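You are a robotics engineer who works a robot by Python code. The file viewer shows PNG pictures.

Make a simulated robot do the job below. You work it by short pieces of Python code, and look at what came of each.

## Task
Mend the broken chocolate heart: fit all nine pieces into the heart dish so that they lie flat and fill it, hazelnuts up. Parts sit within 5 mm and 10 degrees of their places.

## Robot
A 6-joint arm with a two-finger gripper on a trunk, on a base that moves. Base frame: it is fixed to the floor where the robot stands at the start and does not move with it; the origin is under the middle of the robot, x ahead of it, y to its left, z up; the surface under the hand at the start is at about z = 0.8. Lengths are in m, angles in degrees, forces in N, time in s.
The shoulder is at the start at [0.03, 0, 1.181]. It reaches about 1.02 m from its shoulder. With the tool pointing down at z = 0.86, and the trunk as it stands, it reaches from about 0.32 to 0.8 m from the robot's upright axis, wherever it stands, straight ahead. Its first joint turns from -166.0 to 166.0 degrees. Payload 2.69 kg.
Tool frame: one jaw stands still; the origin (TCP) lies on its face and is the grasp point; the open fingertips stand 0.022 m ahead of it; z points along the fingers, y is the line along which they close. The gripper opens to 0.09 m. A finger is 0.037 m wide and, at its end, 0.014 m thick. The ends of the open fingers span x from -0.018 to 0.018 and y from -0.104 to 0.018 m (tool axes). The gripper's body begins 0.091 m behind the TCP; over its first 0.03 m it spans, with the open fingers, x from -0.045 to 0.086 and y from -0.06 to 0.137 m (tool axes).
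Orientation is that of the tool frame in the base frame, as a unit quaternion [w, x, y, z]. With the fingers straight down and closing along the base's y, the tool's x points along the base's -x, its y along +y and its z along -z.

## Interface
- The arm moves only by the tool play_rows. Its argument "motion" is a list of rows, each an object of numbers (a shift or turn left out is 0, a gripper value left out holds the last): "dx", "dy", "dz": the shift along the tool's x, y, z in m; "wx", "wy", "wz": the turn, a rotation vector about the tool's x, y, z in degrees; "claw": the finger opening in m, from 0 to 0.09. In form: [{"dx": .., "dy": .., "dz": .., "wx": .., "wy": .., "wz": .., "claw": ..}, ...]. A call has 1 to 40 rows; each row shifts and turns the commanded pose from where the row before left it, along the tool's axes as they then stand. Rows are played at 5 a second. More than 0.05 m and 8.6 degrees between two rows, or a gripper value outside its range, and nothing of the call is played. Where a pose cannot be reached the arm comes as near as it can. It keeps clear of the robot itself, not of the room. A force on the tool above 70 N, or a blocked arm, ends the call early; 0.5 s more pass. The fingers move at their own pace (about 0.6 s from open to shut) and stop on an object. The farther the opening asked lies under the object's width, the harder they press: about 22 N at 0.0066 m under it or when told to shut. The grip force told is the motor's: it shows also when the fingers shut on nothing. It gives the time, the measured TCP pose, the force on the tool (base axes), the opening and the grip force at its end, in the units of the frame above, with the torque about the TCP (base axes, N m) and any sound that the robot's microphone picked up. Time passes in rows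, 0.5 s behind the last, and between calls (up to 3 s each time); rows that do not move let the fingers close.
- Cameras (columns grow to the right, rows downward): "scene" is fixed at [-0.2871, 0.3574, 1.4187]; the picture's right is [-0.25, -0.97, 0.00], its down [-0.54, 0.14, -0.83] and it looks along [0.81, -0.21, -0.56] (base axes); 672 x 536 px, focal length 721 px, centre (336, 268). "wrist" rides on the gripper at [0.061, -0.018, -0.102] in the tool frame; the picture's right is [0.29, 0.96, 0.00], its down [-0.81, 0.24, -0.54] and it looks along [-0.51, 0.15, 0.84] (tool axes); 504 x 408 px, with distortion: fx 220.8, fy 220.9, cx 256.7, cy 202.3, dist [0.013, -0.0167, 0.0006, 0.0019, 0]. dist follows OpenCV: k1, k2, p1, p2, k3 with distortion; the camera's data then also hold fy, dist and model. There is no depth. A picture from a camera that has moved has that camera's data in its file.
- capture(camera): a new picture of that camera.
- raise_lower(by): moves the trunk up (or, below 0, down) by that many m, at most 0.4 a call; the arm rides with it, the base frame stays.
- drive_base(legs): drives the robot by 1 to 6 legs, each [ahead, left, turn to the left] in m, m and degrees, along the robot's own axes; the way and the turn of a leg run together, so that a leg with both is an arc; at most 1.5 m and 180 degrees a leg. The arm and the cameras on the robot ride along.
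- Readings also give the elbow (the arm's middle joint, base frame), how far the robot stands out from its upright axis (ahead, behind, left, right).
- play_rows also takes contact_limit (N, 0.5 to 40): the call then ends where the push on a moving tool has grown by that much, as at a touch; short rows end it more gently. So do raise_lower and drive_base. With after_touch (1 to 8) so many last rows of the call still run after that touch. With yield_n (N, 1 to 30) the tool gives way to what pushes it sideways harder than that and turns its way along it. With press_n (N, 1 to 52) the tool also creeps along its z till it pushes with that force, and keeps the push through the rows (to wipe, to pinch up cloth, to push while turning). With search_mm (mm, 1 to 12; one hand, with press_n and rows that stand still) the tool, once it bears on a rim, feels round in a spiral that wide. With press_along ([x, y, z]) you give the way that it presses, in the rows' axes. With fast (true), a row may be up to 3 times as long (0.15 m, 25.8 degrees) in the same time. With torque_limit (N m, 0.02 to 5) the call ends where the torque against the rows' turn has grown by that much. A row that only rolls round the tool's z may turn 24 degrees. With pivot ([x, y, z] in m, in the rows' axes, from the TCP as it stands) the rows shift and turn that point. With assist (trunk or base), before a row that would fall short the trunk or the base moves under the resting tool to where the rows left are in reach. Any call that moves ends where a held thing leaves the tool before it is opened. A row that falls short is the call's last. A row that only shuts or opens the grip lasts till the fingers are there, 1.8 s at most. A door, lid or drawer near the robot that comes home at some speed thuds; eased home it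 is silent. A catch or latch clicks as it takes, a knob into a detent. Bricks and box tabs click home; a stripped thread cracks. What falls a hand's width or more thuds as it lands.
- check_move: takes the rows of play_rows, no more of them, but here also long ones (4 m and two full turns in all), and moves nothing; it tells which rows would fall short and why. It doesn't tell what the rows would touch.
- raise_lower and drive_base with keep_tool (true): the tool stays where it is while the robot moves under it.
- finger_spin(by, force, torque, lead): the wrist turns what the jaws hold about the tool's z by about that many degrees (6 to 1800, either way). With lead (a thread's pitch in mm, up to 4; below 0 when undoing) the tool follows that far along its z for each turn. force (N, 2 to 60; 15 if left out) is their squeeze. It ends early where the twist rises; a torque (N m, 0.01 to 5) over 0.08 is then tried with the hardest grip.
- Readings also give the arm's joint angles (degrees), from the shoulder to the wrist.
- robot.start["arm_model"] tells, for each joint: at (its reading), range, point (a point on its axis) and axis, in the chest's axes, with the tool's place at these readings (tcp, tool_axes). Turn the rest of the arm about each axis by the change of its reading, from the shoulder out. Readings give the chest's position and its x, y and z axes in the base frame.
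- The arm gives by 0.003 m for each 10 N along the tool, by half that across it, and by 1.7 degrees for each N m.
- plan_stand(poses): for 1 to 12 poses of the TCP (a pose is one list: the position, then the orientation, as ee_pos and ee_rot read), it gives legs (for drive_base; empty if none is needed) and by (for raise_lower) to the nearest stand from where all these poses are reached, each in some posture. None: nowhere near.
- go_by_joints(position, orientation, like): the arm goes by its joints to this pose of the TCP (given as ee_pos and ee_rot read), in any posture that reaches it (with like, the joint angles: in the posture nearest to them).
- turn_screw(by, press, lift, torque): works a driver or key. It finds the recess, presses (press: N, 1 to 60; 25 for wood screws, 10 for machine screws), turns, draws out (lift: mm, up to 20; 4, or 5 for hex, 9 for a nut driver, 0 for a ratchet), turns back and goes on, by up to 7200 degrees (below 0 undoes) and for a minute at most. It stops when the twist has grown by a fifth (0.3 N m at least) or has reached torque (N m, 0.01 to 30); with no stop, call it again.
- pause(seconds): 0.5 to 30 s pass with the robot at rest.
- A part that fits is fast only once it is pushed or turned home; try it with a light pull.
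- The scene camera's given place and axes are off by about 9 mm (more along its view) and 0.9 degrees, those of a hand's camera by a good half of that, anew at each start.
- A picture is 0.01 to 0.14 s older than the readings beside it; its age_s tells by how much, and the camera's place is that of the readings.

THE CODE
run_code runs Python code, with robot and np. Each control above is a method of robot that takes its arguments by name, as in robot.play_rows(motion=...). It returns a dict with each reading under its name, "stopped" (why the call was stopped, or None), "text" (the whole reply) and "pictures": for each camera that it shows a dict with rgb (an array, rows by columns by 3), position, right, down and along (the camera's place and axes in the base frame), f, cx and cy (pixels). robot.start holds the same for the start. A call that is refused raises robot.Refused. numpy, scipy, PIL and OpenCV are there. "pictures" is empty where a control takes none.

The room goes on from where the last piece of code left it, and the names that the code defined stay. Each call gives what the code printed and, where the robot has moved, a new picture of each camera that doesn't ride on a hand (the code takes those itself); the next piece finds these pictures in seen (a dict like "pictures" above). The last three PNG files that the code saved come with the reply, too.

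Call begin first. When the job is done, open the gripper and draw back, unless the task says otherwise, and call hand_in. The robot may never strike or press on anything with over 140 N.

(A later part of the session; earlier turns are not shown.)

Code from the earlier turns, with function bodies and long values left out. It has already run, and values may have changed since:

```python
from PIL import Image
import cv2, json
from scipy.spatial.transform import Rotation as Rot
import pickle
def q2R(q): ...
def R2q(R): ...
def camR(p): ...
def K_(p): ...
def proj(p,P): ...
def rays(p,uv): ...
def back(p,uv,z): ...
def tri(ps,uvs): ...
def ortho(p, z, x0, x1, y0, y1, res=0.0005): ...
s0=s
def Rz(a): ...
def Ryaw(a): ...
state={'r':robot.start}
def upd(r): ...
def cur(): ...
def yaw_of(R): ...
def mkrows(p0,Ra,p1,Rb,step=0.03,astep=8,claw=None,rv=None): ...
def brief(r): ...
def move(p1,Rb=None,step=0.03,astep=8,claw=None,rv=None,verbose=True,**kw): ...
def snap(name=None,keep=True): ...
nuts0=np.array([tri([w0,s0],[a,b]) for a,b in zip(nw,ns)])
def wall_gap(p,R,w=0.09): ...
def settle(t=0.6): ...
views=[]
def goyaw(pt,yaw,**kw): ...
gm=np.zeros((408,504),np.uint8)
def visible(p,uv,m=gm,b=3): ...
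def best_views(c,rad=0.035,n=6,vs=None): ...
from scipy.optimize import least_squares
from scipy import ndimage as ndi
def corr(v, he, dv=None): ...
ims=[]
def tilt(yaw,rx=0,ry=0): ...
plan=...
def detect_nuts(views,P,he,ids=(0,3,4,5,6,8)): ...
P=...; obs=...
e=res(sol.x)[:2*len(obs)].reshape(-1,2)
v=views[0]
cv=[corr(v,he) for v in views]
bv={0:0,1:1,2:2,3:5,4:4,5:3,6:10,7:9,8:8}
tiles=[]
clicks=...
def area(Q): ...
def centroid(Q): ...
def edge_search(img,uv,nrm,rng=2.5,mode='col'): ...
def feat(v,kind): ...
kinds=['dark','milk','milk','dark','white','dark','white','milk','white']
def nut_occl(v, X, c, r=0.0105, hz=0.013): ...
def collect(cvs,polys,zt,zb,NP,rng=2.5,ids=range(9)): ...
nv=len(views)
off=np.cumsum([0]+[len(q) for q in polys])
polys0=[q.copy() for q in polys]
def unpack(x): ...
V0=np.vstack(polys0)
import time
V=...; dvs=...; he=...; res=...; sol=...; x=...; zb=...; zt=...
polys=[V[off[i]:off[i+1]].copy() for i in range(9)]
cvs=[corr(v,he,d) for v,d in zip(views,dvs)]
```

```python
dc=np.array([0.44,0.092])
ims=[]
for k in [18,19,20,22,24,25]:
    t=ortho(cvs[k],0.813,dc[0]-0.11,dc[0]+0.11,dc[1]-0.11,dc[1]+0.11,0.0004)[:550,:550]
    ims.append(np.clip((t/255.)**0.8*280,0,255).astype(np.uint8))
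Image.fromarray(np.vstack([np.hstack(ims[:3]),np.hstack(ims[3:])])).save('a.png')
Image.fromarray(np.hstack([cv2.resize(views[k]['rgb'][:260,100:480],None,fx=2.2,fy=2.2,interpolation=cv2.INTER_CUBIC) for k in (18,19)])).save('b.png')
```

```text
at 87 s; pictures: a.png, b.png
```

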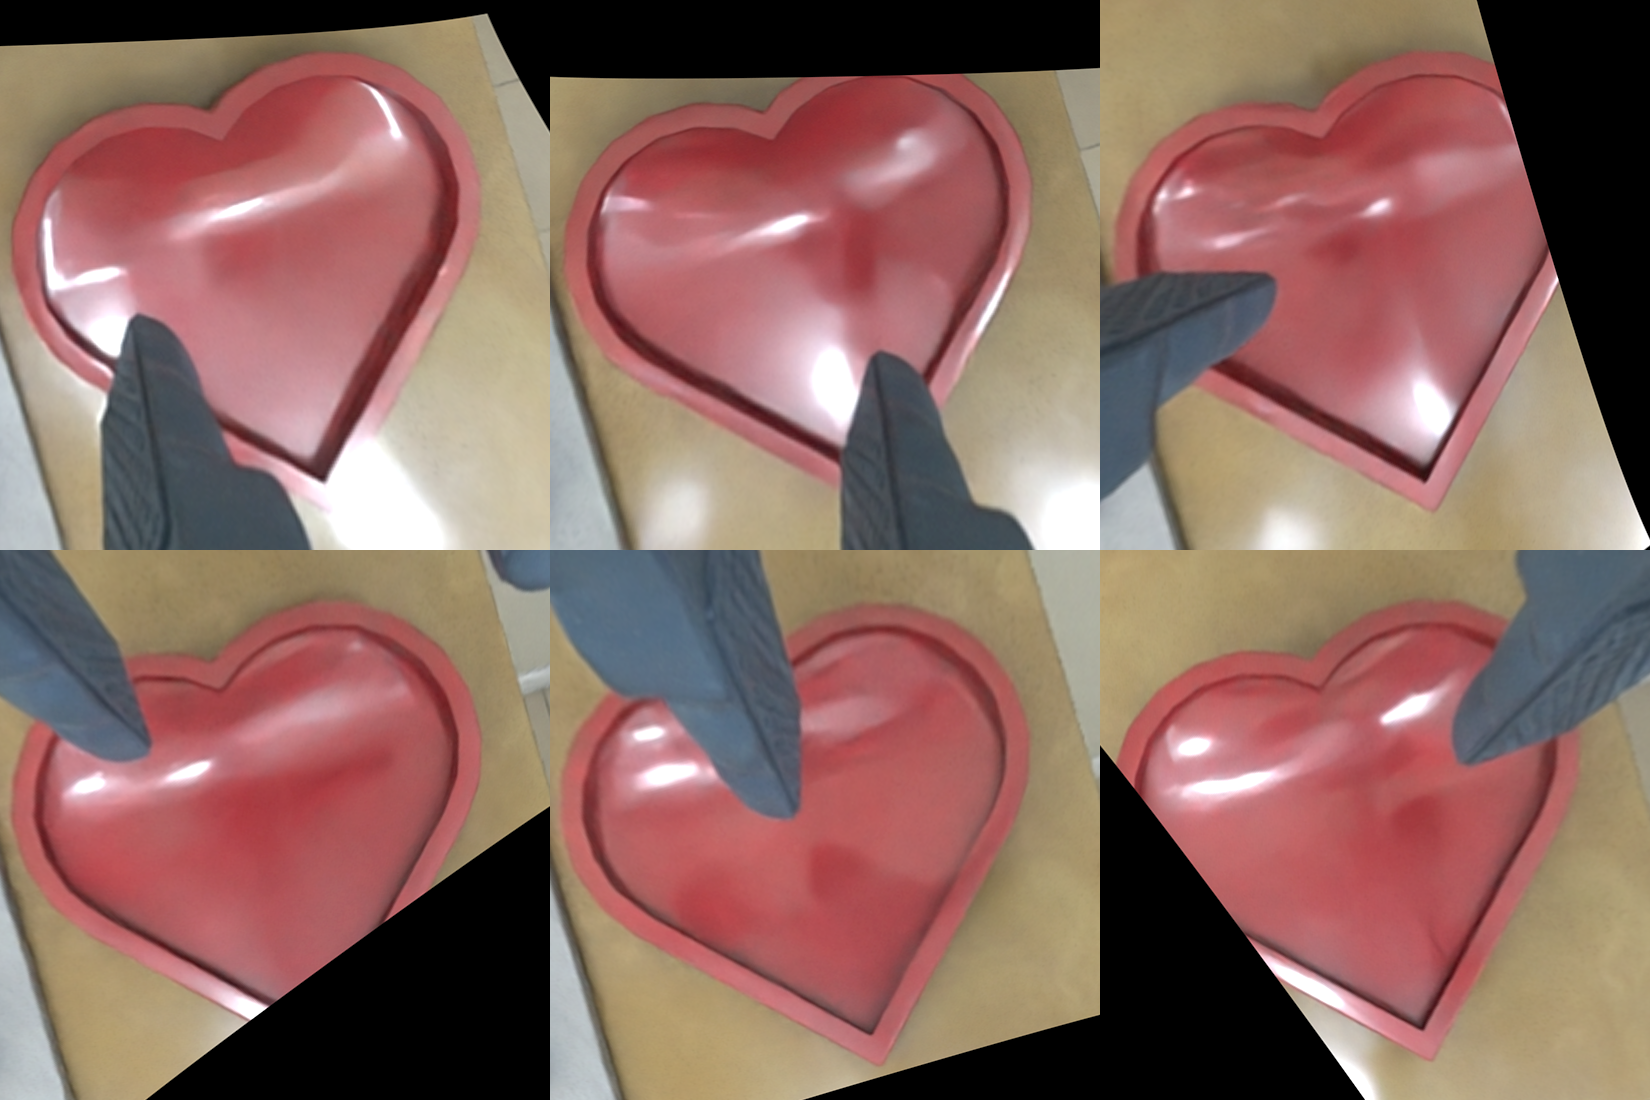

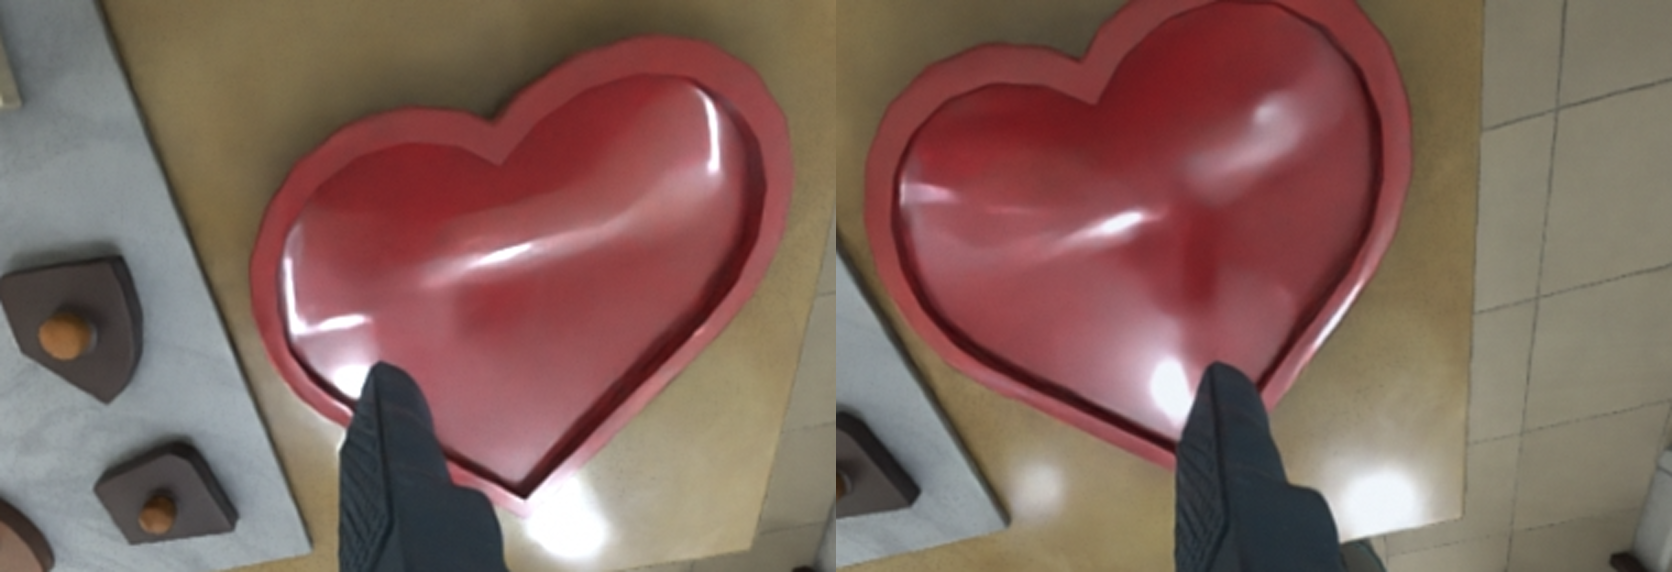

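```python
def heart_side(a,h,r,n=None,m=40):
    # local frame: u along the axis from the tip, w to the left. left half: tip -> tangent -> notch
    c=np.array([h,a]); D=np.linalg.norm(c); al=np.arctan2(a,h)+np.arcsin(r/D)
    t0=al+np.pi/2; t1=-np.arcsin(a/r)
    ts=np.linspace(t0,t1,(n or m)+1)
    return np.vstack([[0,0],c+r*np.c_[np.cos(ts),np.sin(ts)]])
def heart_poly(a,h,r,n=None):
    L=heart_side(a,h,r,n); Rr=L*[1,-1]
    return np.vstack([Rr,L[::-1][1:-1]])   # ccw
def R2(a): return np.array([[np.cos(a),-np.sin(a)],[np.sin(a),np.cos(a)]])
def place(Q,pose): return Q@R2(pose[2]).T+pose[:2]
def sample_poly(Q,step=0.002,margin=0.0):
    E=[];S=[]
    for e in range(len(Q)):
        L=np.linalg.norm(Q[(e+1)%len(Q)]-Q[e]); m=max(1,int(round((L-2*margin)/step)))
        E+= [e]*m; S+=list((margin+(np.arange(m)+0.5)*(L-2*margin)/m)/L)
    return np.array(E),np.array(S)
def pts_on(Q,E,S):
    a=Q[E]; b=Q[(E+1)%len(Q)]; t=(b-a)/np.linalg.norm(b-a,axis=1,keepdims=True)
    return a+S[:,None]*(b-a),np.c_[t[:,1],-t[:,0]]
def img_normals(v,X,no):
    uv=proj(v,X); tn=np.c_[-no[:,1],no[:,0],np.zeros(len(no))]
    t2=proj(v,X+tn*1e-4)-uv; nn=np.c_[t2[:,1],-t2[:,0]]; nn/=np.linalg.norm(nn,axis=1,keepdims=True)+1e-12
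    nn*=np.sign(((proj(v,X+np.c_[no*1e-4,np.zeros(len(no))])-uv)*nn).sum(1))[:,None]
    return uv,nn
dk=[18,19,20,21,22,23,24,25,26,29,0,16,17,15,5,6]
xh=np.array([0.55-482*0.0004,0.202-325*0.0004,np.radians(16.9),0.036,0.107,0.0496,0.813])
dd=np.zeros((len(dk),3))
for it,rng in enumerate([4,3,2,1.5]):
    Q=place(heart_poly(*xh[3:6]),xh[:3]); E,S=sample_poly(Q); X2,no=pts_on(Q,E,S); X=np.c_[X2,np.full(len(E),xh[6])]
    OB=[]
    for j,k in enumerate(dk):
        v=corr(cvs[k],np.zeros(6),np.r_[dd[j],0,0,0]); uv,nn=img_normals(v,X,no)
        ok=visible(v,uv,b=6)&visible(v,uv+3*nn)&visible(v,uv-3*nn)
        im=v['rgb'].astype(np.float32).mean(2)
        t,g,o=edge_search(im,uv[ok],nn[ok],rng,'pos'); o&=g>5
        idx=np.nonzero(ok)[0][o]; OB.append((idx,uv[idx]+t[o,None]*nn[idx],nn[idx]))
    def res(z,full=False):
        Q=place(heart_poly(*z[3:6]),z[:3]); X=np.c_[pts_on(Q,E,S)[0],np.full(len(E),z[6])]; d=z[7:].reshape(-1,3)
        rs=[((proj(cvs[k],X[idx]-d[j])-m)*nn).sum(1) for j,(k,(idx,m,nn)) in enumerate(zip(dk,OB))]
        if full: return rs
        return np.r_[np.concatenate(rs)/0.5,d.ravel()/0.0003]
    sol=least_squares(res,np.r_[xh,dd.ravel()],loss='soft_l1',x_scale=0.001); xh=sol.x[:7]; dd=sol.x[7:].reshape(-1,3)
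    rs=res(sol.x,True); print(xh.round(5),np.degrees(xh[2]),np.concatenate(rs).std(),sum(map(len,rs)))
print((dd*1000).round(1))
# median offset along the outline in mm
acc=[[] for _ in E]
for j,(k,(idx,m,nn)) in enumerate(zip(dk,OB)):
    if len(idx)==0: continue
    B=back(corr(cvs[k],np.zeros(6),np.r_[dd[j],0,0,0]),m,xh[6])[:,:2]
    X2,no=pts_on(place(heart_poly(*xh[3:6]),xh[:3]),E,S)
    for q,b in zip(idx,B): acc[q].append((b-X2[q])@no[q]*1000)
md=np.array([np.median(a) if a else np.nan for a in acc]); print(md.round(1))
L=heart_side(*xh[3:6]); print(L[1],L[-1], np.degrees(np.arctan2(L[1,1],L[1,0])))
```

```text
[0.3566  0.07281 0.29194 0.03551 0.10703 0.05052 0.81396] 16.727089854914716 0.43870750244719553 2261
[0.35662 0.07285 0.29189 0.03551 0.10699 0.05051 0.814  ] 16.723789295281172 0.3552184717511078 2270
[0.35662 0.07285 0.29185 0.03551 0.107   0.0505  0.81401] 16.721763912233506 0.3154373984198548 2261
[0.35662 0.07285 0.29182 0.03552 0.10702 0.0505  0.814  ] 16.71984140649943 0.29264182982508735 2249
[[-0.3  0.2  0.4]
 [-0.2  0.8  0.4]
 [-0.7  1.  -0. ]
 [ 0.4 -0.3  0.1]
 [ 0.2  0.2 -0.4]
 [ 1.1 -1.3 -0.4]
 [ 0.9 -0.6 -0.2]
 [-1.  -0.3  0.1]
 [ 0.7 -0.1  0.2]
 [-0.1  0.2 -0. ]
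 [ 0.1 -0.  -0.9]
 [ 0.  -0.1  1. ]
 [ 0.1  0.1 -0.2]
 [-0.3  0.1  0.3]
 [-0.  -0.5  0. ]
 [-0.1  0.4 -0.3]]
[-0.1 -0.  -0.  -0.1 -0.1 -0.1 -0.1 -0.1 -0.  -0.1 -0.1 -0.1 -0.  -0.
 -0.  -0.  -0.1 -0.   0.   0.  -0.   0.   0.   0.   0.   0.1  0.1  0.1
  0.1  0.  -0.   0.  -0.  -0.  -0.   0.   0.1  0.1  0.1  0.1  0.  -0.
  0.  -0.   0.   0.1  0.2  0.1  0.2  0.1  0.  -0.1 -0.3 -0.3 -0.4 -0.2
 -0.   0.1  0.1 -0.1 -0.2 -0.3 -0.3 -0.2 -0.1  0.   0.1 -0.  -0.2 -0.2
 -0.2 -0.1 -0.1  0.2  0.3  0.2  0.  -0.1 -0.1 -0.1  0.1  0.3  0.3  0.1
 -0.2 -0.2 -0.1  0.   0.1  0.3  0.1  0.2 -0.  -0.2 -0.   0.1  0.2  0.3
  0.4  0.2  0.   0.  -0.  -0.   0.1  0.3  0.3  0.2  0.  -0.  -0.1 -0.1
  0.1  0.3  0.2  0.1 -0.  -0.1 -0.2 -0.1 -0.   0.   0.1 -0.  -0.1 -0.2
 -0.2 -0.1 -0.   0.3  0.4  0.  -0.2 -0.2 -0.2 -0.1  0.   0.2  0.2 -0.1
 -0.2 -0.2 -0.2 -0.2  0.   0.2  0.2  0.1 -0.1 -0.1 -0.1 -0.1  0.1  0.2
  0.3  0.2  0.1  0.  -0.  -0.   0.1  0.3  0.3  0.1 -0.  -0.1 -0.1 -0.
  0.1  0.2  0.2  0.  -0.2 -0.3 -0.1 -0.1 -0.   0.1  0.2  0.  -0.2 -0.2
 -0.3 -0.2  0.   0.2  0.1 -0.1 -0.3 -0.3 -0.1 -0.1 -0.   0.  -0.1 -0.3
 -0.4 -0.4 -0.4 -0.2 -0.1 -0.  -0.  -0.2 -0.3 -0.3 -0.3 -0.2 -0.2 -0.
  0.   0.1  0.2  0.2  0.2  0.1  0.1  0.1  0.1  0.1  0.2  0.2  0.1  0.1
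  0.2  0.2  0.2  0.2  0.1  0.1  0.   0.   0.1  0.1  0.1  0.1  0.1  0.1
 -0.  -0.1 -0.1 -0.   0.  -0.1 -0.  -0.  -0.   0.1  0.   0.  -0.1 -0.2
 -0.2 -0.2 -0.1 -0.1 -0.2 -0.2 -0.2 -0.2]
[0.07133285 0.07124949] [0.1429127 0.       ] 44.966501463291756
at 87 s; pictures: none, as the robot has not moved
```

```python
cen=[centroid(Q) for Q in polys]
shp=[Q-c for Q,c in zip(polys,cen)]     # piece frame: origin at centroid, axes = base axes as found
pairs=[(7,2,0,4),(7,4,6,0),(7,3,2,1),(6,1,2,0),(6,2,3,6),(2,2,0,3),(2,3,8,0),(2,4,5,3),(2,5,3,7),(0,1,1,0),(0,2,8,1),(1,7,8,2),(8,7,5,4),(5,2,3,8),(5,1,4,5),(4,4,3,0)]
walls={7:[0,1],0:[0],1:[1,2,3,4,5,6],8:[3,4,5,6],5:[5,0],4:[6,0,1,2,3],3:[1,2,3,4,5],6:[3]}
Hloc=heart_poly(xh[3],xh[4],xh[5]+0.0004,n=10)
def sdist(Q,X):
    # signed distance, + inside
    a=Q[None]; b=np.roll(Q,-1,0)[None]; Xp=X[:,None]
    t=np.clip(((Xp-a)*(b-a)).sum(2)/((b-a)**2).sum(2),0,1); d=np.linalg.norm(Xp-a-t[...,None]*(b-a),axis=2).min(1)
    cr=((a[...,1]>Xp[...,1])!=(b[...,1]>Xp[...,1]))&(Xp[...,0]<(b[...,0]-a[...,0])*(Xp[...,1]-a[...,1])/(b[...,1]-a[...,1]+1e-15)+a[...,0])
    return np.where(cr.sum(1)%2==1,d,-d)
def edge(Q,e): return Q[e],Q[(e+1)%len(Q)]
ps={}
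a,b=edge(shp[7],1); th=np.radians(-45)-np.arctan2(*(b-a)[::-1]); ps[7]=np.r_[np.array([0.002,0])-R2(th)@a,th]
while len(ps)<9:
    for i,e,j,f in pairs+[(j,f,i,e) for i,e,j,f in pairs]:
        if i in ps and j not in ps:
            a,b=edge(place(shp[i],ps[i]),e); c,d=edge(shp[j],f)
            if np.linalg.norm(b-a)<0.02: continue
            th=np.arctan2(*(a-b)[::-1])-np.arctan2(*(d-c)[::-1]); t=(b-a)/np.linalg.norm(b-a)
            ps[j]=np.r_[(a+b)/2+0.001*np.array([t[1],-t[0]])-R2(th)@((c+d)/2),th]
def res(z):
    W=[place(shp[i],z[3*i:3*i+3]) for i in range(9)]; g,gw=z[27:29]; r=[]
    for i,e,j,f in pairs:
        a,b=edge(W[i],e); c,d=edge(W[j],f); L=np.linalg.norm(b-a); t=(b-a)/L; n=np.array([t[1],-t[0]])
        w=min(1,L/0.03)
        r+=[w*((c+0.15*(d-c)-a)@n-g),w*((d+0.15*(c-d)-a)@n-g)]
    for i,es in walls.items():
        for e in es:
            a,b=edge(W[i],e); w=min(1,np.linalg.norm(b-a)/0.03)
            r+=list(w*(sdist(Hloc,np.array([a+0.2*(b-a),a+0.8*(b-a)]))-gw))
    return np.array(r)*1000
sol=least_squares(res,np.r_[np.concatenate([ps[i] for i in range(9)]),0.001,0.001],x_scale=0.001)
print('gap',sol.x[27:]*1000,'res',res(sol.x).round(2))
lay=sol.x[:27].reshape(9,3)
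dish=xh[:3].copy()
def target(i,dish_=None):
    d=dish if dish_ is None else dish_
    return np.r_[place(lay[i,:2][None],d)[0],(lay[i,2]+d[2]+np.pi)%(2*np.pi)-np.pi]
im=np.full((900,900,3),255,np.uint8)
def topx(Q): return np.round(np.c_[(dc[1]+0.1-Q[:,1])/0.2*900,(dc[0]+0.1-Q[:,0])/0.2*900]*16).astype(np.int32)
cv2.polylines(im,[topx(place(Hloc,dish))],True,(200,0,0),1,cv2.LINE_AA,4)
col={'dark':(70,50,45),'milk':(150,95,60),'white':(220,215,170)}
for i in range(9):
    t=target(i); cv2.fillPoly(im,[topx(place(shp[i],t))],col[kinds[i]],cv2.LINE_AA,4)
    c=topx(t[None,:2])[0]//16; cv2.circle(im,tuple(map(int,c)),38,(200,130,60),-1); cv2.putText(im,str(i),(int(c[0])-10,int(c[1])+10),0,1,(0,0,0),2)
    print(i,t[:2].round(4),round(np.degrees(t[2]),1))
Image.fromarray(im).save('a.png')
```

```text
gap [1.14155832 1.08739891] res [-0.09 -0.13 -0.03  0.09  0.   -0.07  0.06 -0.1  -0.02  0.08  0.05  0.05
 -0.   -0.13  0.07  0.04  0.03 -0.08 -0.21 -0.01  0.06  0.06  0.03 -0.05
  0.09 -0.05  0.11 -0.01  0.06  0.02  0.09 -0.01 -0.04 -0.2  -0.05  0.07
 -0.02  0.13  0.05  0.07  0.01  0.07  0.03  0.01 -0.2  -0.09 -0.09  0.01
 -0.21  0.01 -0.11  0.01 -0.12  0.05 -0.01  0.02 -0.03  0.06  0.07  0.03
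  0.08  0.06  0.05  0.02  0.05 -0.02  0.08  0.02  0.07  0.02  0.03 -0.08
 -0.01 -0.02  0.01 -0.01  0.07  0.06  0.12  0.01  0.05  0.02  0.08 -0.11]
0 [0.4353 0.0565] 50.3
1 [0.4831 0.0437] -8.1
2 [0.4422 0.1007] 12.5
3 [0.4335 0.1602] -134.9
4 [0.4731 0.164 ] -9.9
5 [0.4728 0.1289] -64.0
6 [0.4059 0.1219] 55.1
7 [0.3886 0.0795] 3.9
8 [0.4909 0.0845] 53.5
at 87 s; pictures: a.png
```

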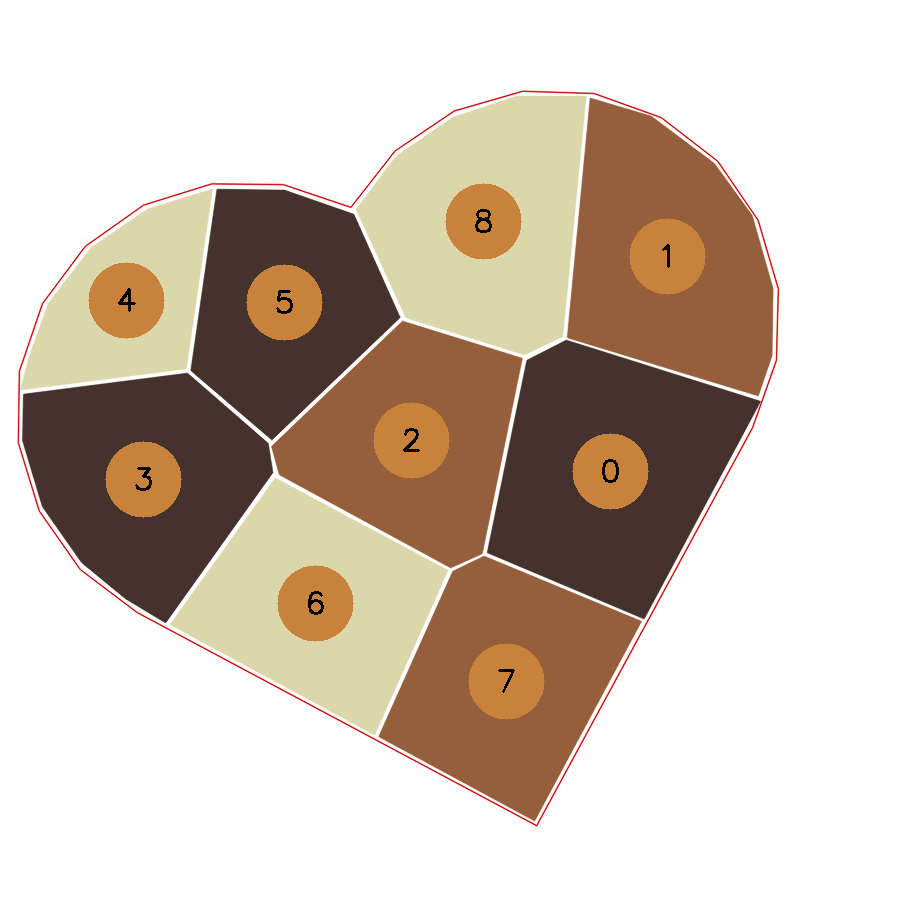

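```python
pickle.dump(dict(views=views,he=he,dvs=dvs,polys=polys,lay=lay,dish=dish,xh=xh),open('state.pkl','wb'))
r=goyaw([0.36,0.17,0.93],-14,step=0.02,claw=0.017); settle()
v=snap('w.png',keep=False)
sc=robot.capture(camera='scene')['pictures']['scene']
uv=proj(sc,cur()[0])[0].astype(int); print(uv)
Image.fromarray(sc['rgb']).crop((uv[0]-70,uv[1]-90,uv[0]+70,uv[1]+50)).resize((840,840),Image.BICUBIC).save('s.png')
```

```text
t 88.6 pos [0.361, 0.1697, 0.9303] yaw -13.8 F [0.3, 0.6, -0.6] w 0.017 g 0.1 J [-27.0, 4.6, 0.0, 129.8, 0.4, 44.9, 40.5] stop None
[352 295]
at 89 s; pictures: scene, w.png, s.png
```

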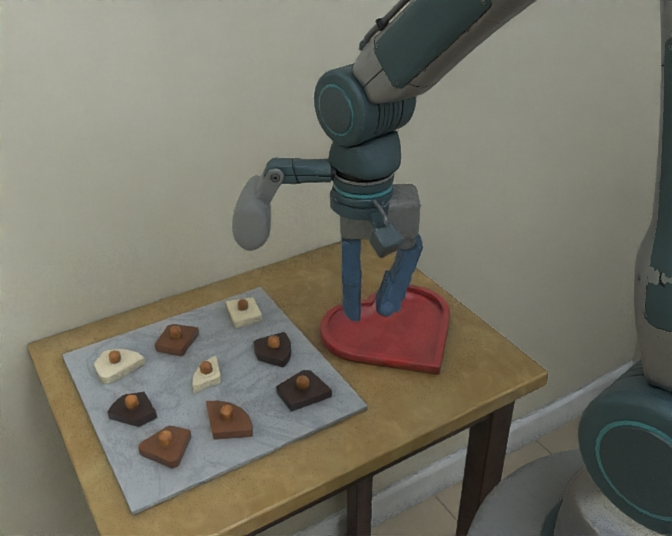

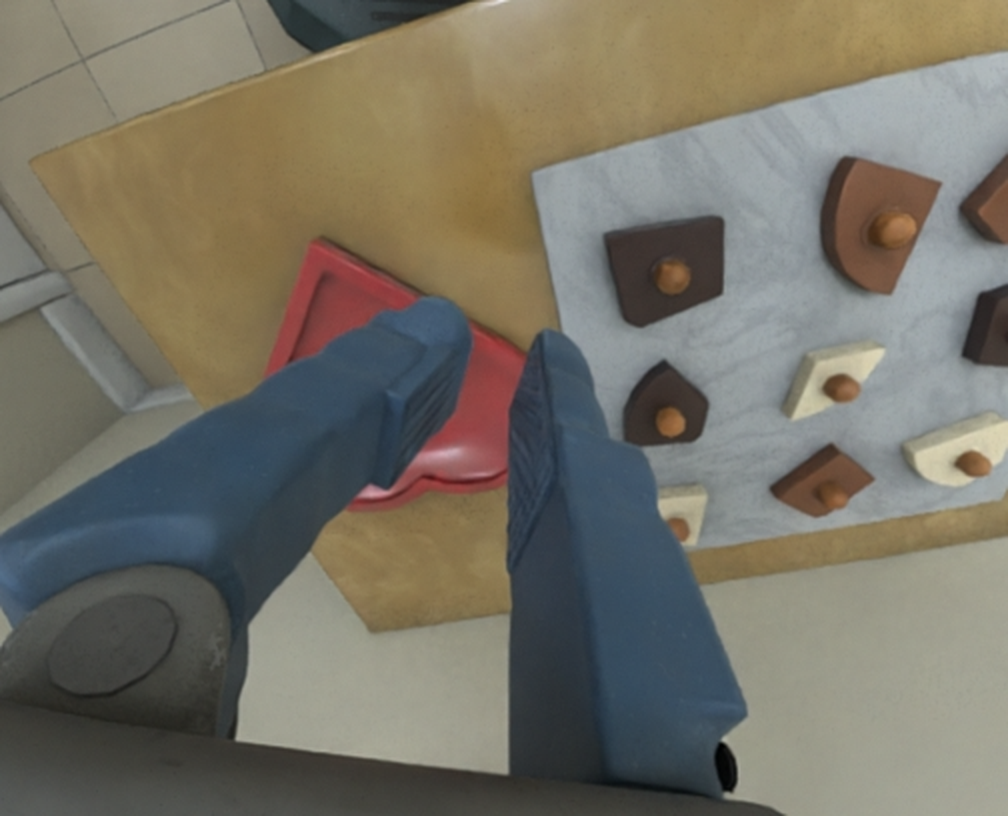

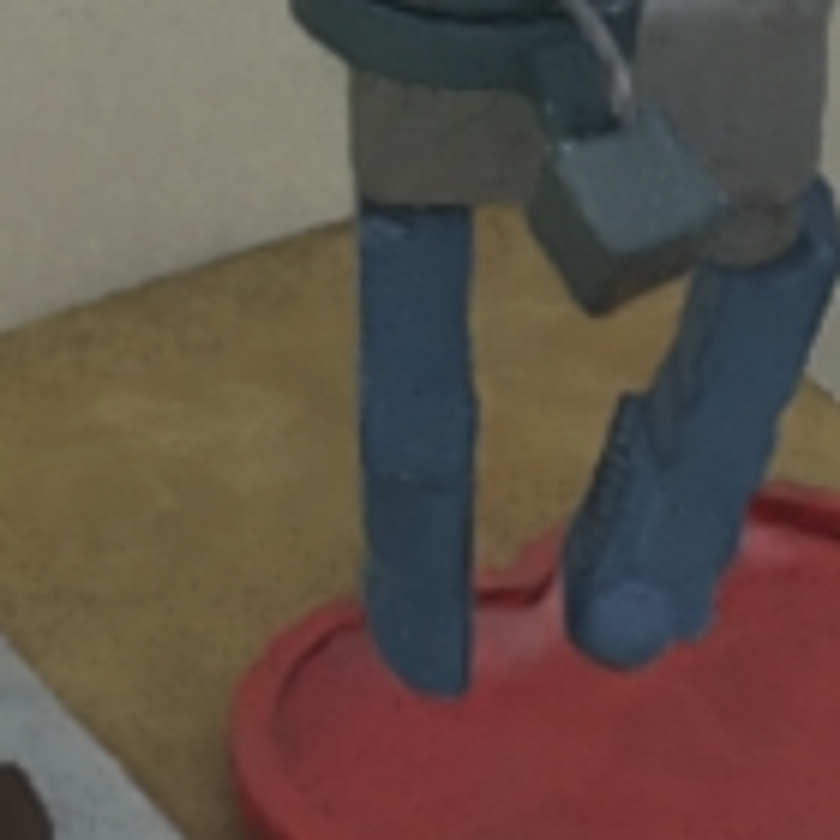

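```python
pt=np.array([0.24,0.36,1.08]); xa=s0['position']-pt; xa/=np.linalg.norm(xa)
ya=np.cross([0,0,-1.],xa); ya/=np.linalg.norm(ya); Rs=np.stack([xa,ya,np.cross(xa,ya)],1); print(Rs.round(2))
r=move([0.36,0.25,1.05],Ryaw(0),step=0.025)
c=robot.check_move(motion=mkrows(*cur(),pt,Rs,step=0.05))['text']; print(c)
if 'every row' in c:
    r=move(pt,Rs,step=0.02,astep=6)
    tl=[]; fing=[]
    for w in (0.026,0.016,0.0):
        r=upd(robot.play_rows(motion=[{'claw':w},{},{}])); settle(); brief(r)
        acc=[robot.capture(camera='scene')['pictures']['scene'] for _ in range(3)]
        sc=dict(acc[0]); sc['rgb']=np.mean([a['rgb'] for a in acc],0).astype(np.float32)
        p0,Rc=cur(); ys=np.arange(0.03,-0.06,-0.00015); zs=np.arange(-0.05,0.04,0.00015)
        Z,Y=np.meshgrid(zs,ys,indexing='ij'); X=p0+np.c_[np.zeros(Y.size),Y.ravel(),Z.ravel()]@Rc.T
        uv=proj(sc,X).astype(np.float32).reshape(Y.shape+(2,))
        t=np.clip(cv2.remap(sc['rgb'],uv[...,0],uv[...,1],cv2.INTER_CUBIC)*1.7,0,255).astype(np.uint8)
        for g in range(0,600,67): t[g,::4]=255; t[::4,g]=255
        tl.append(t); fing.append((sc,cur(),snap(keep=False)))
    Image.fromarray(np.hstack(tl)).save('a.png')
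```

```text
[[-0.84 -0.   -0.54]
 [-0.    1.   -0.  ]
 [ 0.54  0.   -0.84]]
t 90.8 pos [0.359, 0.2492, 1.0485] yaw -0.2 F [0.3, -0.6, 0.2] w 0.0173 g 0.1 J [-37.3, 2.0, 0.0, 112.6, -0.1, 65.4, 37.5] stop None
every row is in reach
t 93.0 pos [0.2393, 0.3573, 1.0808] yaw 0.4 F [-0.3, 0.1, -0.1] w 0.0173 g 0.0 J [-46.7, 12.8, 0.0, 99.7, 23.1, 91.0, 41.8] stop None
t 94.1 pos [0.2398, 0.3574, 1.0813] yaw 0.4 F [0.3, 0.2, 0.5] w 0.0265 g 0.2 J [-46.6, 12.8, 0.0, 99.6, 23.1, 91.1, 41.8] stop None
t 95.7 pos [0.2397, 0.3578, 1.0811] yaw 0.4 F [0.1, -0.6, 0.4] w 0.0165 g 0.0 J [-46.6, 12.9, 0.0, 99.6, 23.1, 91.2, 41.8] stop None
t 97.3 pos [0.2402, 0.359, 1.0809] yaw 0.4 F [-1.0, 0.7, -0.7] w 0.0 g 15.3 J [-46.7, 13.0, 0.0, 99.5, 23.1, 91.2, 41.9] stop None
at 98 s; pictures: scene, a.png
```

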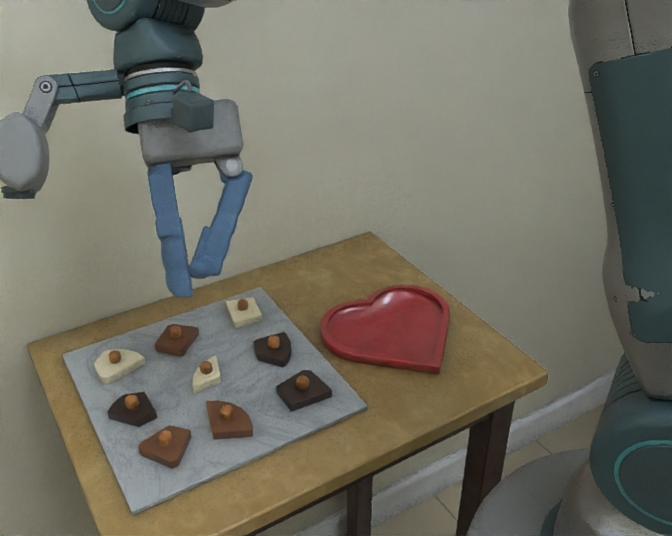

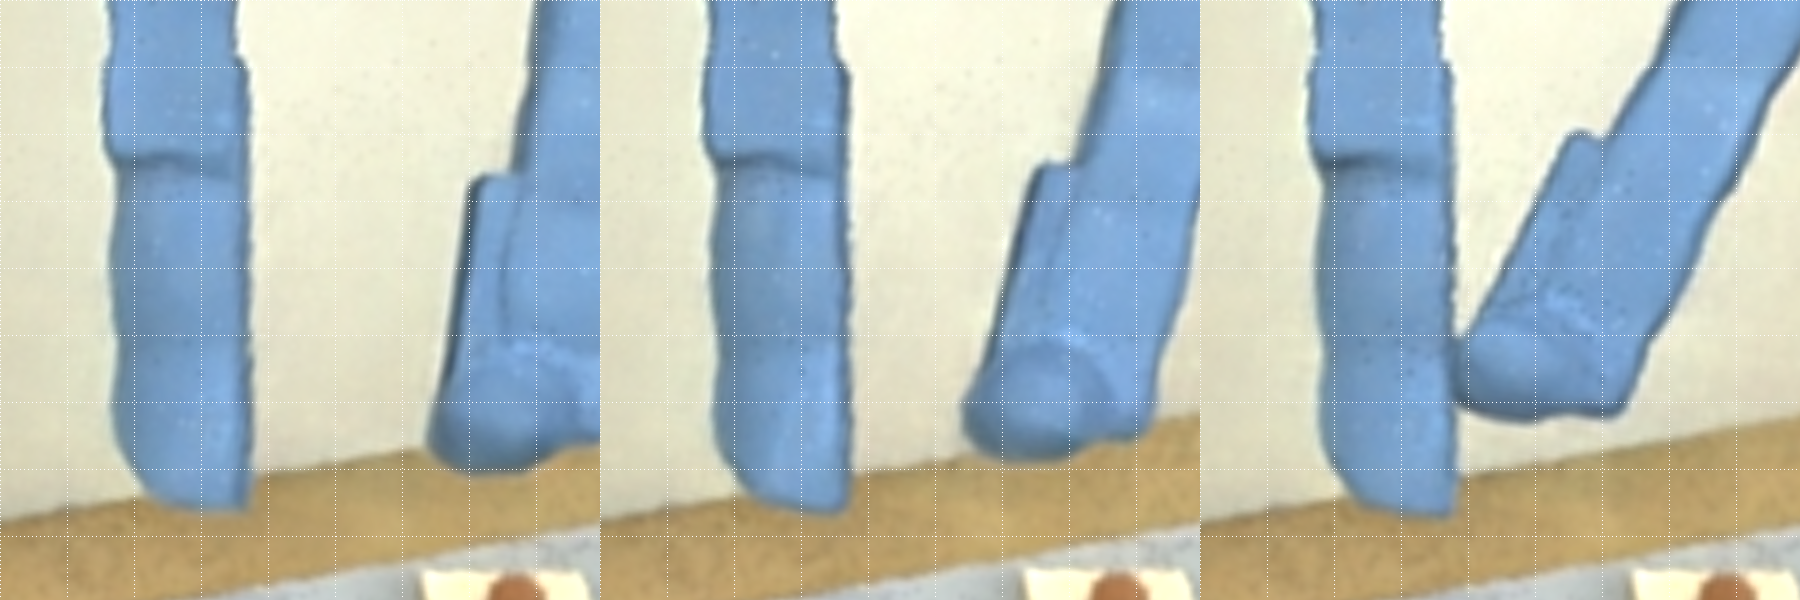

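```python
r=move([0.36,0.25,1.0],Ryaw(0),step=0.02,astep=6,claw=0.03)
cand=[]
for i in range(9):
    c=np.r_[cen[i],0.826]
    for k,v in enumerate(cvs):
        d=c-v['position']; D=np.linalg.norm(d); el=np.degrees(np.arcsin(-d[2]/D))
        uv=proj(v,c+np.array([[0,0,0.012],[0.012,0,0],[-0.012,0,0],[0,0.012,0],[0,-0.012,0]]))
        if visible(v,uv).all() and el<52: cand.append((np.linalg.norm(uv[1]-uv[2])*np.linalg.norm(uv[3]-uv[4])*np.cos(np.radians(el))**2,i,k,el))
cand.sort(reverse=True)
tl=[]
for _,i,k,el in cand[:12]:
    v=cvs[k]; c=np.r_[cen[i],0.817]; d=c-v['position']; d[2]=0; d/=np.linalg.norm(d); sd=np.array([d[1],-d[0],0])
    ss=np.arange(-0.02,0.02,0.0001)[:400]; zs=np.arange(0.03,-0.01,-0.0001)[:400]
    Z,S_=np.meshgrid(zs,ss,indexing='ij'); X=c+S_.ravel()[:,None]*sd+Z.ravel()[:,None]*np.array([0,0,1.])
    uv=proj(v,X).astype(np.float32).reshape(Z.shape+(2,))
    t=cv2.remap(v['rgb'],uv[...,0],uv[...,1],cv2.INTER_CUBIC)
    for g in range(0,400,50): t[g,::5]=255; t[::5,g]=255
    t[300,:]=(0,255,0)
    cv2.putText(t,'%d v%d el%.0f'%(i,k,el),(5,390),0,0.7,(255,0,0),2); tl.append(t)
Image.fromarray(np.vstack([np.hstack(tl[j*4:j*4+4]) for j in range(3)])).save('a.png')
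```

```text
t 100.4 pos [0.36, 0.2489, 0.9991] yaw 0.1 F [0.0, -0.8, -0.3] w 0.0301 g 0.0 J [-37.0, 4.7, 0.0, 117.4, 0.1, 57.6, 36.9] stop None
at 100 s; pictures: scene, a.png
```

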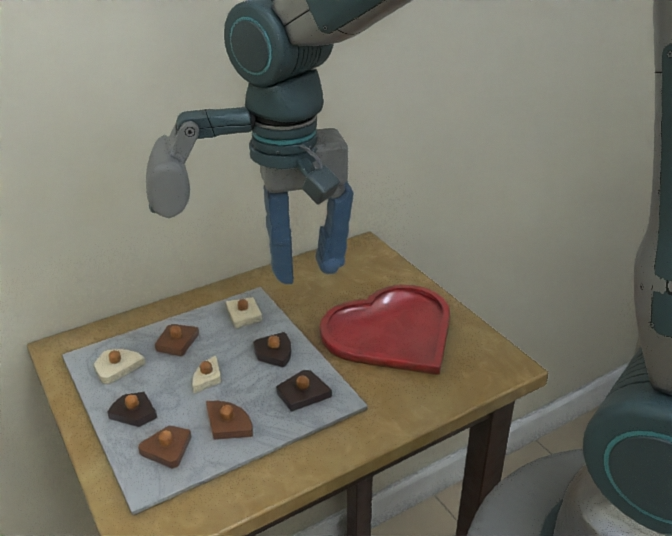

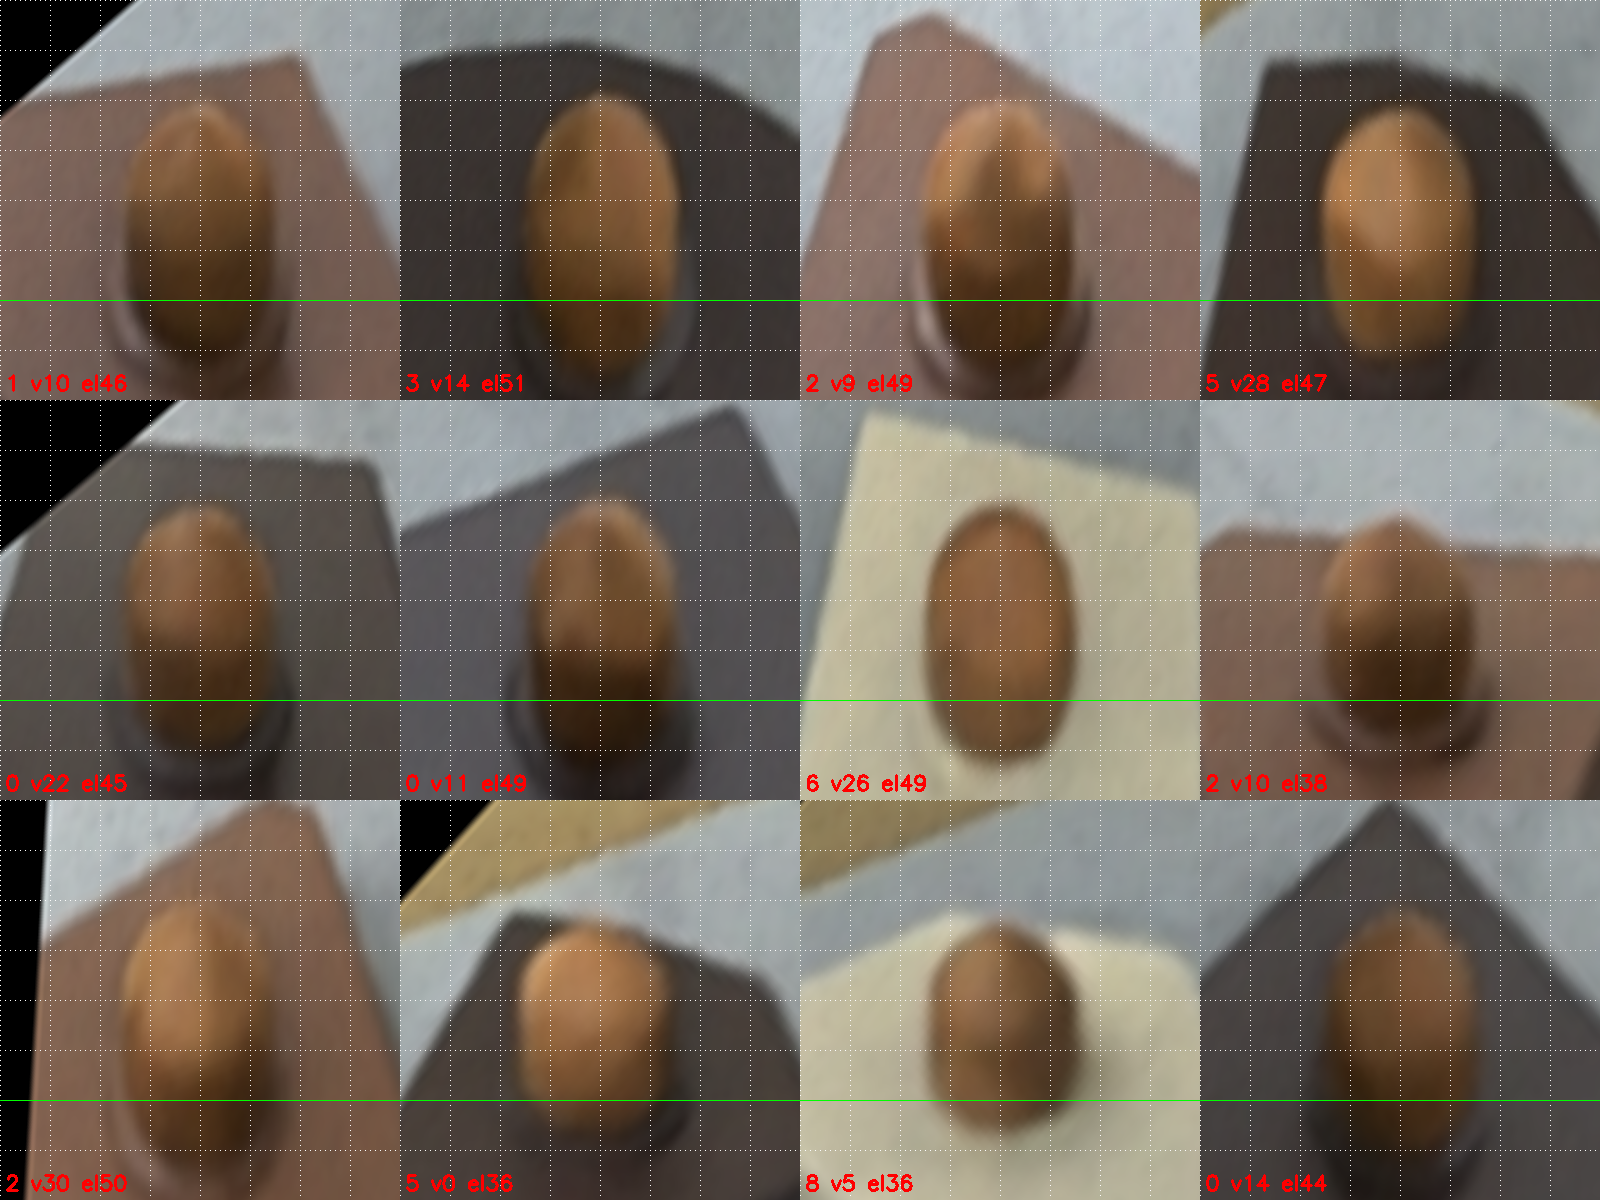

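```python
TH=11.0
def Rg(yaw,th=None): return tilt(yaw,-(TH if th is None else th),0)
def goR(pt,yaw,th=None,**kw):
    p0,Ra=cur(); y0=state.get('yaw',0); d=yaw-y0
    if abs(d)>150:
        move((p0+np.array(pt))/2,Rg(y0+d/2,th),**{**kw,'verbose':False})
    r=move(pt,Rg(yaw,th),**kw); state['yaw']=yaw
    return r
def wrows(d,n,R=None):
    R=cur()[1] if R is None else R
    t=R.T@np.array(d,float)/n
    return [dict(dx=float(t[0]),dy=float(t[1]),dz=float(t[2])) for _ in range(n)]
def tipz():
    p,R=cur(); return (p+R@[0,0,0.022])
state['yaw']=0
r=goR([0.445,0.10,0.90],0,step=0.02,claw=0.014)
r=goR([0.445,0.10,0.838],0,step=0.008); r=settle(); brief(r); print('tip',tipz())
r=upd(robot.play_rows(motion=wrows([0,0,-0.016],32),contact_limit=2.5)); brief(r); print('tip',tipz())
r=settle(1.0); brief(r); print('tip',tipz())
v=snap('w.png',keep=False); touch1=v
```

```text
t 103.5 pos [0.4448, 0.1013, 0.9018] yaw -0.1 F [-0.4, 0.3, 0.6] w 0.0141 g 0.1 J [-7.4, 13.8, 0.0, 123.9, 16.5, 42.1, -4.7] stop None
t 105.6 pos [0.446, 0.0977, 0.8377] yaw 0.0 F [0.1, -1.1, 0.1] w 0.0141 g 0.0 J [-7.3, 21.0, 0.0, 126.5, 20.4, 32.5, -9.9] stop None
t 106.2 pos [0.4459, 0.0976, 0.8373] yaw 0.0 F [0.2, 0.0, 0.0] w 0.0141 g 0.0 J [-7.3, 21.0, 0.0, 126.5, 20.4, 32.5, -9.9] stop None
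tip [0.44594378 0.10175895 0.81569673]
t 110.5 pos [0.446, 0.1007, 0.8294] yaw 0.0 F [0.0, -0.3, 0.4] w 0.0141 g 0.1 J [-7.6, 21.9, 0.0, 126.9, 21.1, 31.3, -10.5] stop stopped in row 19: the force on the tool changed by as much as was asked; the commanded pose now lies on the row's line, as far along as the tool got
tip [0.44604378 0.10485895 0.80779673]
t 111.5 pos [0.446, 0.1007, 0.8294] yaw 0.0 F [-0.2, -0.9, 0.8] w 0.0141 g 0.1 J [-7.6, 21.9, 0.0, 126.9, 21.1, 31.3, -10.6] stop None
tip [0.44604378 0.10485895 0.80779673]
at 111 s; pictures: scene, w.png
```

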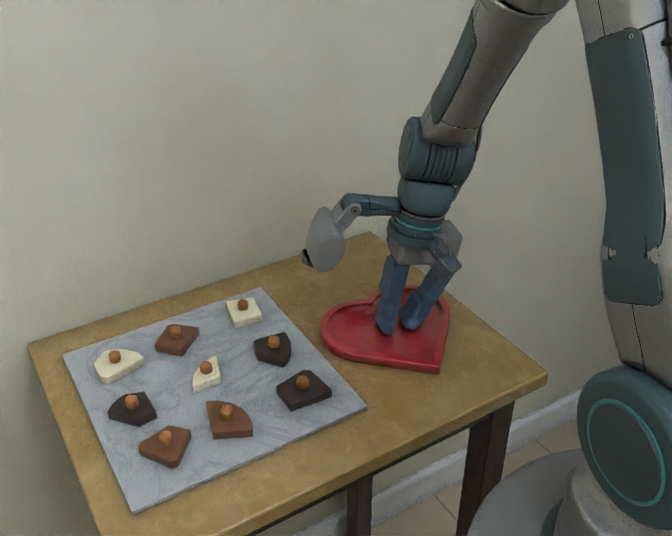

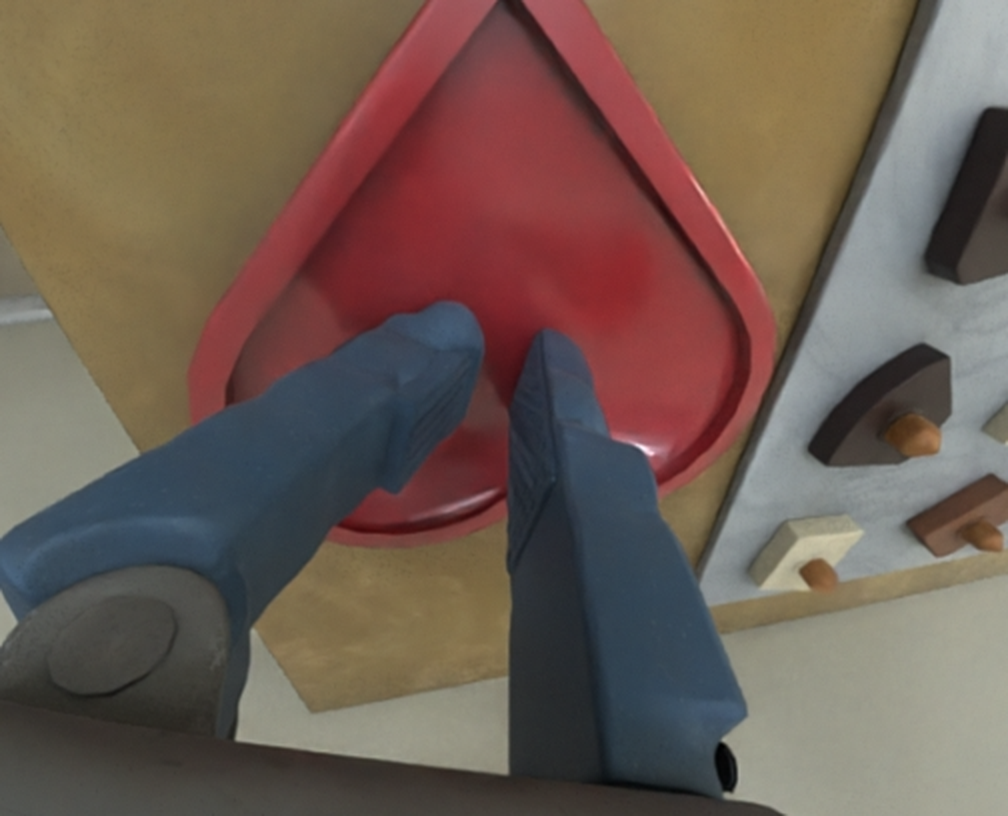

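```python
for j in range(3):
    r=upd(robot.play_rows(motion=wrows([0,0,-0.0005],1)+[{}]*4)); print(np.round(tipz(),4),r['ft_force'],r['wrist_torque'])
    if r['ft_force'][2]>3: break
r=upd(robot.play_rows(motion=wrows([0,0,0.03],4)+[{}]*3)); brief(r)
p00=cur()[0]; c=np.zeros(3); test=[]
for d in [(0,0,0),(0,0,0),(1,0,0),(1,0,0),(-1,0,0),(-1,0,0),(0,1,0),(0,1,0),(0,-1,0),(0,-1,0),(0,0,-1),(0,0,-1),(0,0,-5),(0,0,-5),(0,0,5),(0,0,5),(0,.4,0),(0,.4,0),(.4,0,0),(.4,0,0)]:
    d=np.array(d)/1000; c=c+d
    r=upd(robot.play_rows(motion=wrows(d,1)+[{}]*3))
    v=snap(keep=False); test.append((c.copy(),v))
    print((c*1000).round(1),((cur()[0]-p00-c)*1000).round(1),r['ee_rot'],r['joint angles'],r['chest position'],r['time'])
```

```text
[0.4459 0.1041 0.8072] [-0.9, -0.1, -0.1] [0.01, 0.03, 0.02]
[0.4459 0.1041 0.8072] [0.3, 0.1, 1.0] [0.03, -0.04, 0.03]
[0.4459 0.1041 0.8072] [-0.6, -3.0, 3.1] [-0.04, 0.03, -0.03]
t 116.6 pos [0.4447, 0.1009, 0.8595] yaw 0.0 F [-0.2, 0.4, 0.8] w 0.0141 g 0.0 J [-7.6, 18.3, 0.0, 126.0, 18.8, 35.4, -7.8] stop None
[0. 0. 0.] [ 0.  -0.1  0. ] [0.001, 0.0, 0.996, 0.095] [-7.6, 18.3, 0.0, 126.0, 18.8, 35.4, -7.8] [0.0018, 0.0009, 1.0031] 117.4
[0. 0. 0.] [ 0.  -0.1  0. ] [0.001, 0.0, 0.996, 0.095] [-7.6, 18.3, 0.0, 126.0, 18.8, 35.4, -7.8] [0.0018, 0.0009, 1.0032] 118.3
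[1. 0. 0.] [ 0.5 -0.4 -1.6] [0.001, 0.0, 0.996, 0.095] [-7.6, 18.6, 0.0, 125.8, 18.9, 35.3, -7.8] [0.0018, 0.0009, 1.0032] 119.2
[2. 0. 0.] [-0.4 -1.8 -0.1] [0.001, 0.0, 0.996, 0.095] [-7.5, 18.6, 0.0, 125.7, 18.8, 35.5, -7.8] [0.0018, 0.0009, 1.0031] 120.1
[1. 0. 0.] [ 1.6 -1.5 -0.8] [0.001, 0.0, 0.996, 0.095] [-7.6, 18.6, 0.0, 125.9, 18.9, 35.4, -7.8] [0.0018, 0.0009, 1.0032] 121.0
[0. 0. 0.] [-0.3 -1.7 -1.3] [0.001, 0.0, 0.996, 0.095] [-7.4, 18.4, 0.0, 126.1, 18.9, 35.2, -8.1] [0.0018, 0.0009, 1.0031] 121.9
[0. 1. 0.] [ 1.1 -2.2 -0.2] [0.001, 0.0, 0.996, 0.095] [-7.6, 18.4, 0.0, 126.0, 18.9, 35.4, -7.8] [0.0018, 0.0009, 1.0031] 122.8
[0. 2. 0.] [ 0.6 -2.3 -1.8] [0.001, 0.0, 0.996, 0.095] [-7.6, 18.6, 0.0, 125.9, 18.9, 35.3, -7.8] [0.0018, 0.0009, 1.0032] 123.7
[0. 1. 0.] [ 1.3 -1.4 -1.9] [0.001, 0.0, 0.996, 0.095] [-7.6, 18.5, 0.0, 126.0, 18.9, 35.4, -7.8] [0.0018, 0.0009, 1.0031] 124.6
[0. 0. 0.] [ 0.9 -0.8 -2. ] [0.001, 0.0, 0.996, 0.095] [-7.5, 18.4, 0.0, 126.0, 18.9, 35.3, -7.9] [0.0018, 0.0009, 1.0032] 125.5
[ 0.  0. -1.] [ 1.5 -2.7 -2.1] [0.001, 0.0, 0.996, 0.095] [-7.4, 18.8, 0.0, 125.9, 19.0, 35.2, -8.1] [0.0018, 0.0009, 1.0032] 126.4
[ 0.  0. -2.] [ 0.7 -1.6 -2.2] [0.001, 0.0, 0.996, 0.095] [-7.5, 18.9, 0.0, 126.0, 19.1, 34.9, -8.2] [0.0018, 0.0009, 1.0032] 127.3
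[ 0.  0. -7.] [ 0.9 -2.4 -1.6] [0.001, 0.0, 0.996, 0.095] [-7.5, 19.4, 0.0, 126.2, 19.4, 34.3, -8.6] [0.0019, 0.0009, 1.0031] 128.3
[  0.   0. -12.] [ 0.2 -1.5 -1.6] [0.001, 0.0, 0.996, 0.095] [-7.5, 19.9, 0.0, 126.5, 19.8, 33.6, -9.0] [0.0019, 0.0009, 1.0032] 129.2
[ 0.  0. -7.] [ 0.6 -0.4 -0.6] [0.001, 0.0, 0.996, 0.095] [-7.5, 19.3, 0.0, 126.2, 19.4, 34.3, -8.6] [0.0018, 0.0009, 1.0031] 130.1
[ 0.  0. -2.] [ 1.3 -1.2 -1.2] [0.001, 0.0, 0.996, 0.095] [-7.4, 18.8, 0.0, 126.0, 19.0, 35.0, -8.2] [0.0019, 0.0009, 1.0031] 131.0
[ 0.   0.4 -2. ] [ 1.2 -1.6 -1.2] [0.001, 0.0, 0.996, 0.095] [-7.4, 18.8, 0.0, 126.1, 19.1, 35.0, -8.2] [0.0018, 0.0009, 1.0031] 131.9
[ 0.   0.8 -2. ] [ 0.9 -2.1 -1.4] [0.001, 0.0, 0.996, 0.095] [-7.5, 18.7, 0.0, 126.0, 19.0, 35.1, -8.1] [0.0018, 0.0009, 1.0031] 132.8
[ 0.4  0.8 -2. ] [ 0.1 -1.3 -2.5] [0.001, 0.0, 0.996, 0.095] [-7.6, 18.7, 0.0, 126.0, 19.0, 35.1, -8.0] [0.0018, 0.0009, 1.0031] 133.7
[ 0.8  0.8 -2. ] [ 0.6 -0.2 -0.1] [0.001, 0.0, 0.996, 0.095] [-7.7, 18.7, 0.0, 125.9, 18.9, 35.2, -7.8] [0.0018, 0.0009, 1.0031] 134.6
at 135 s; pictures: scene
```

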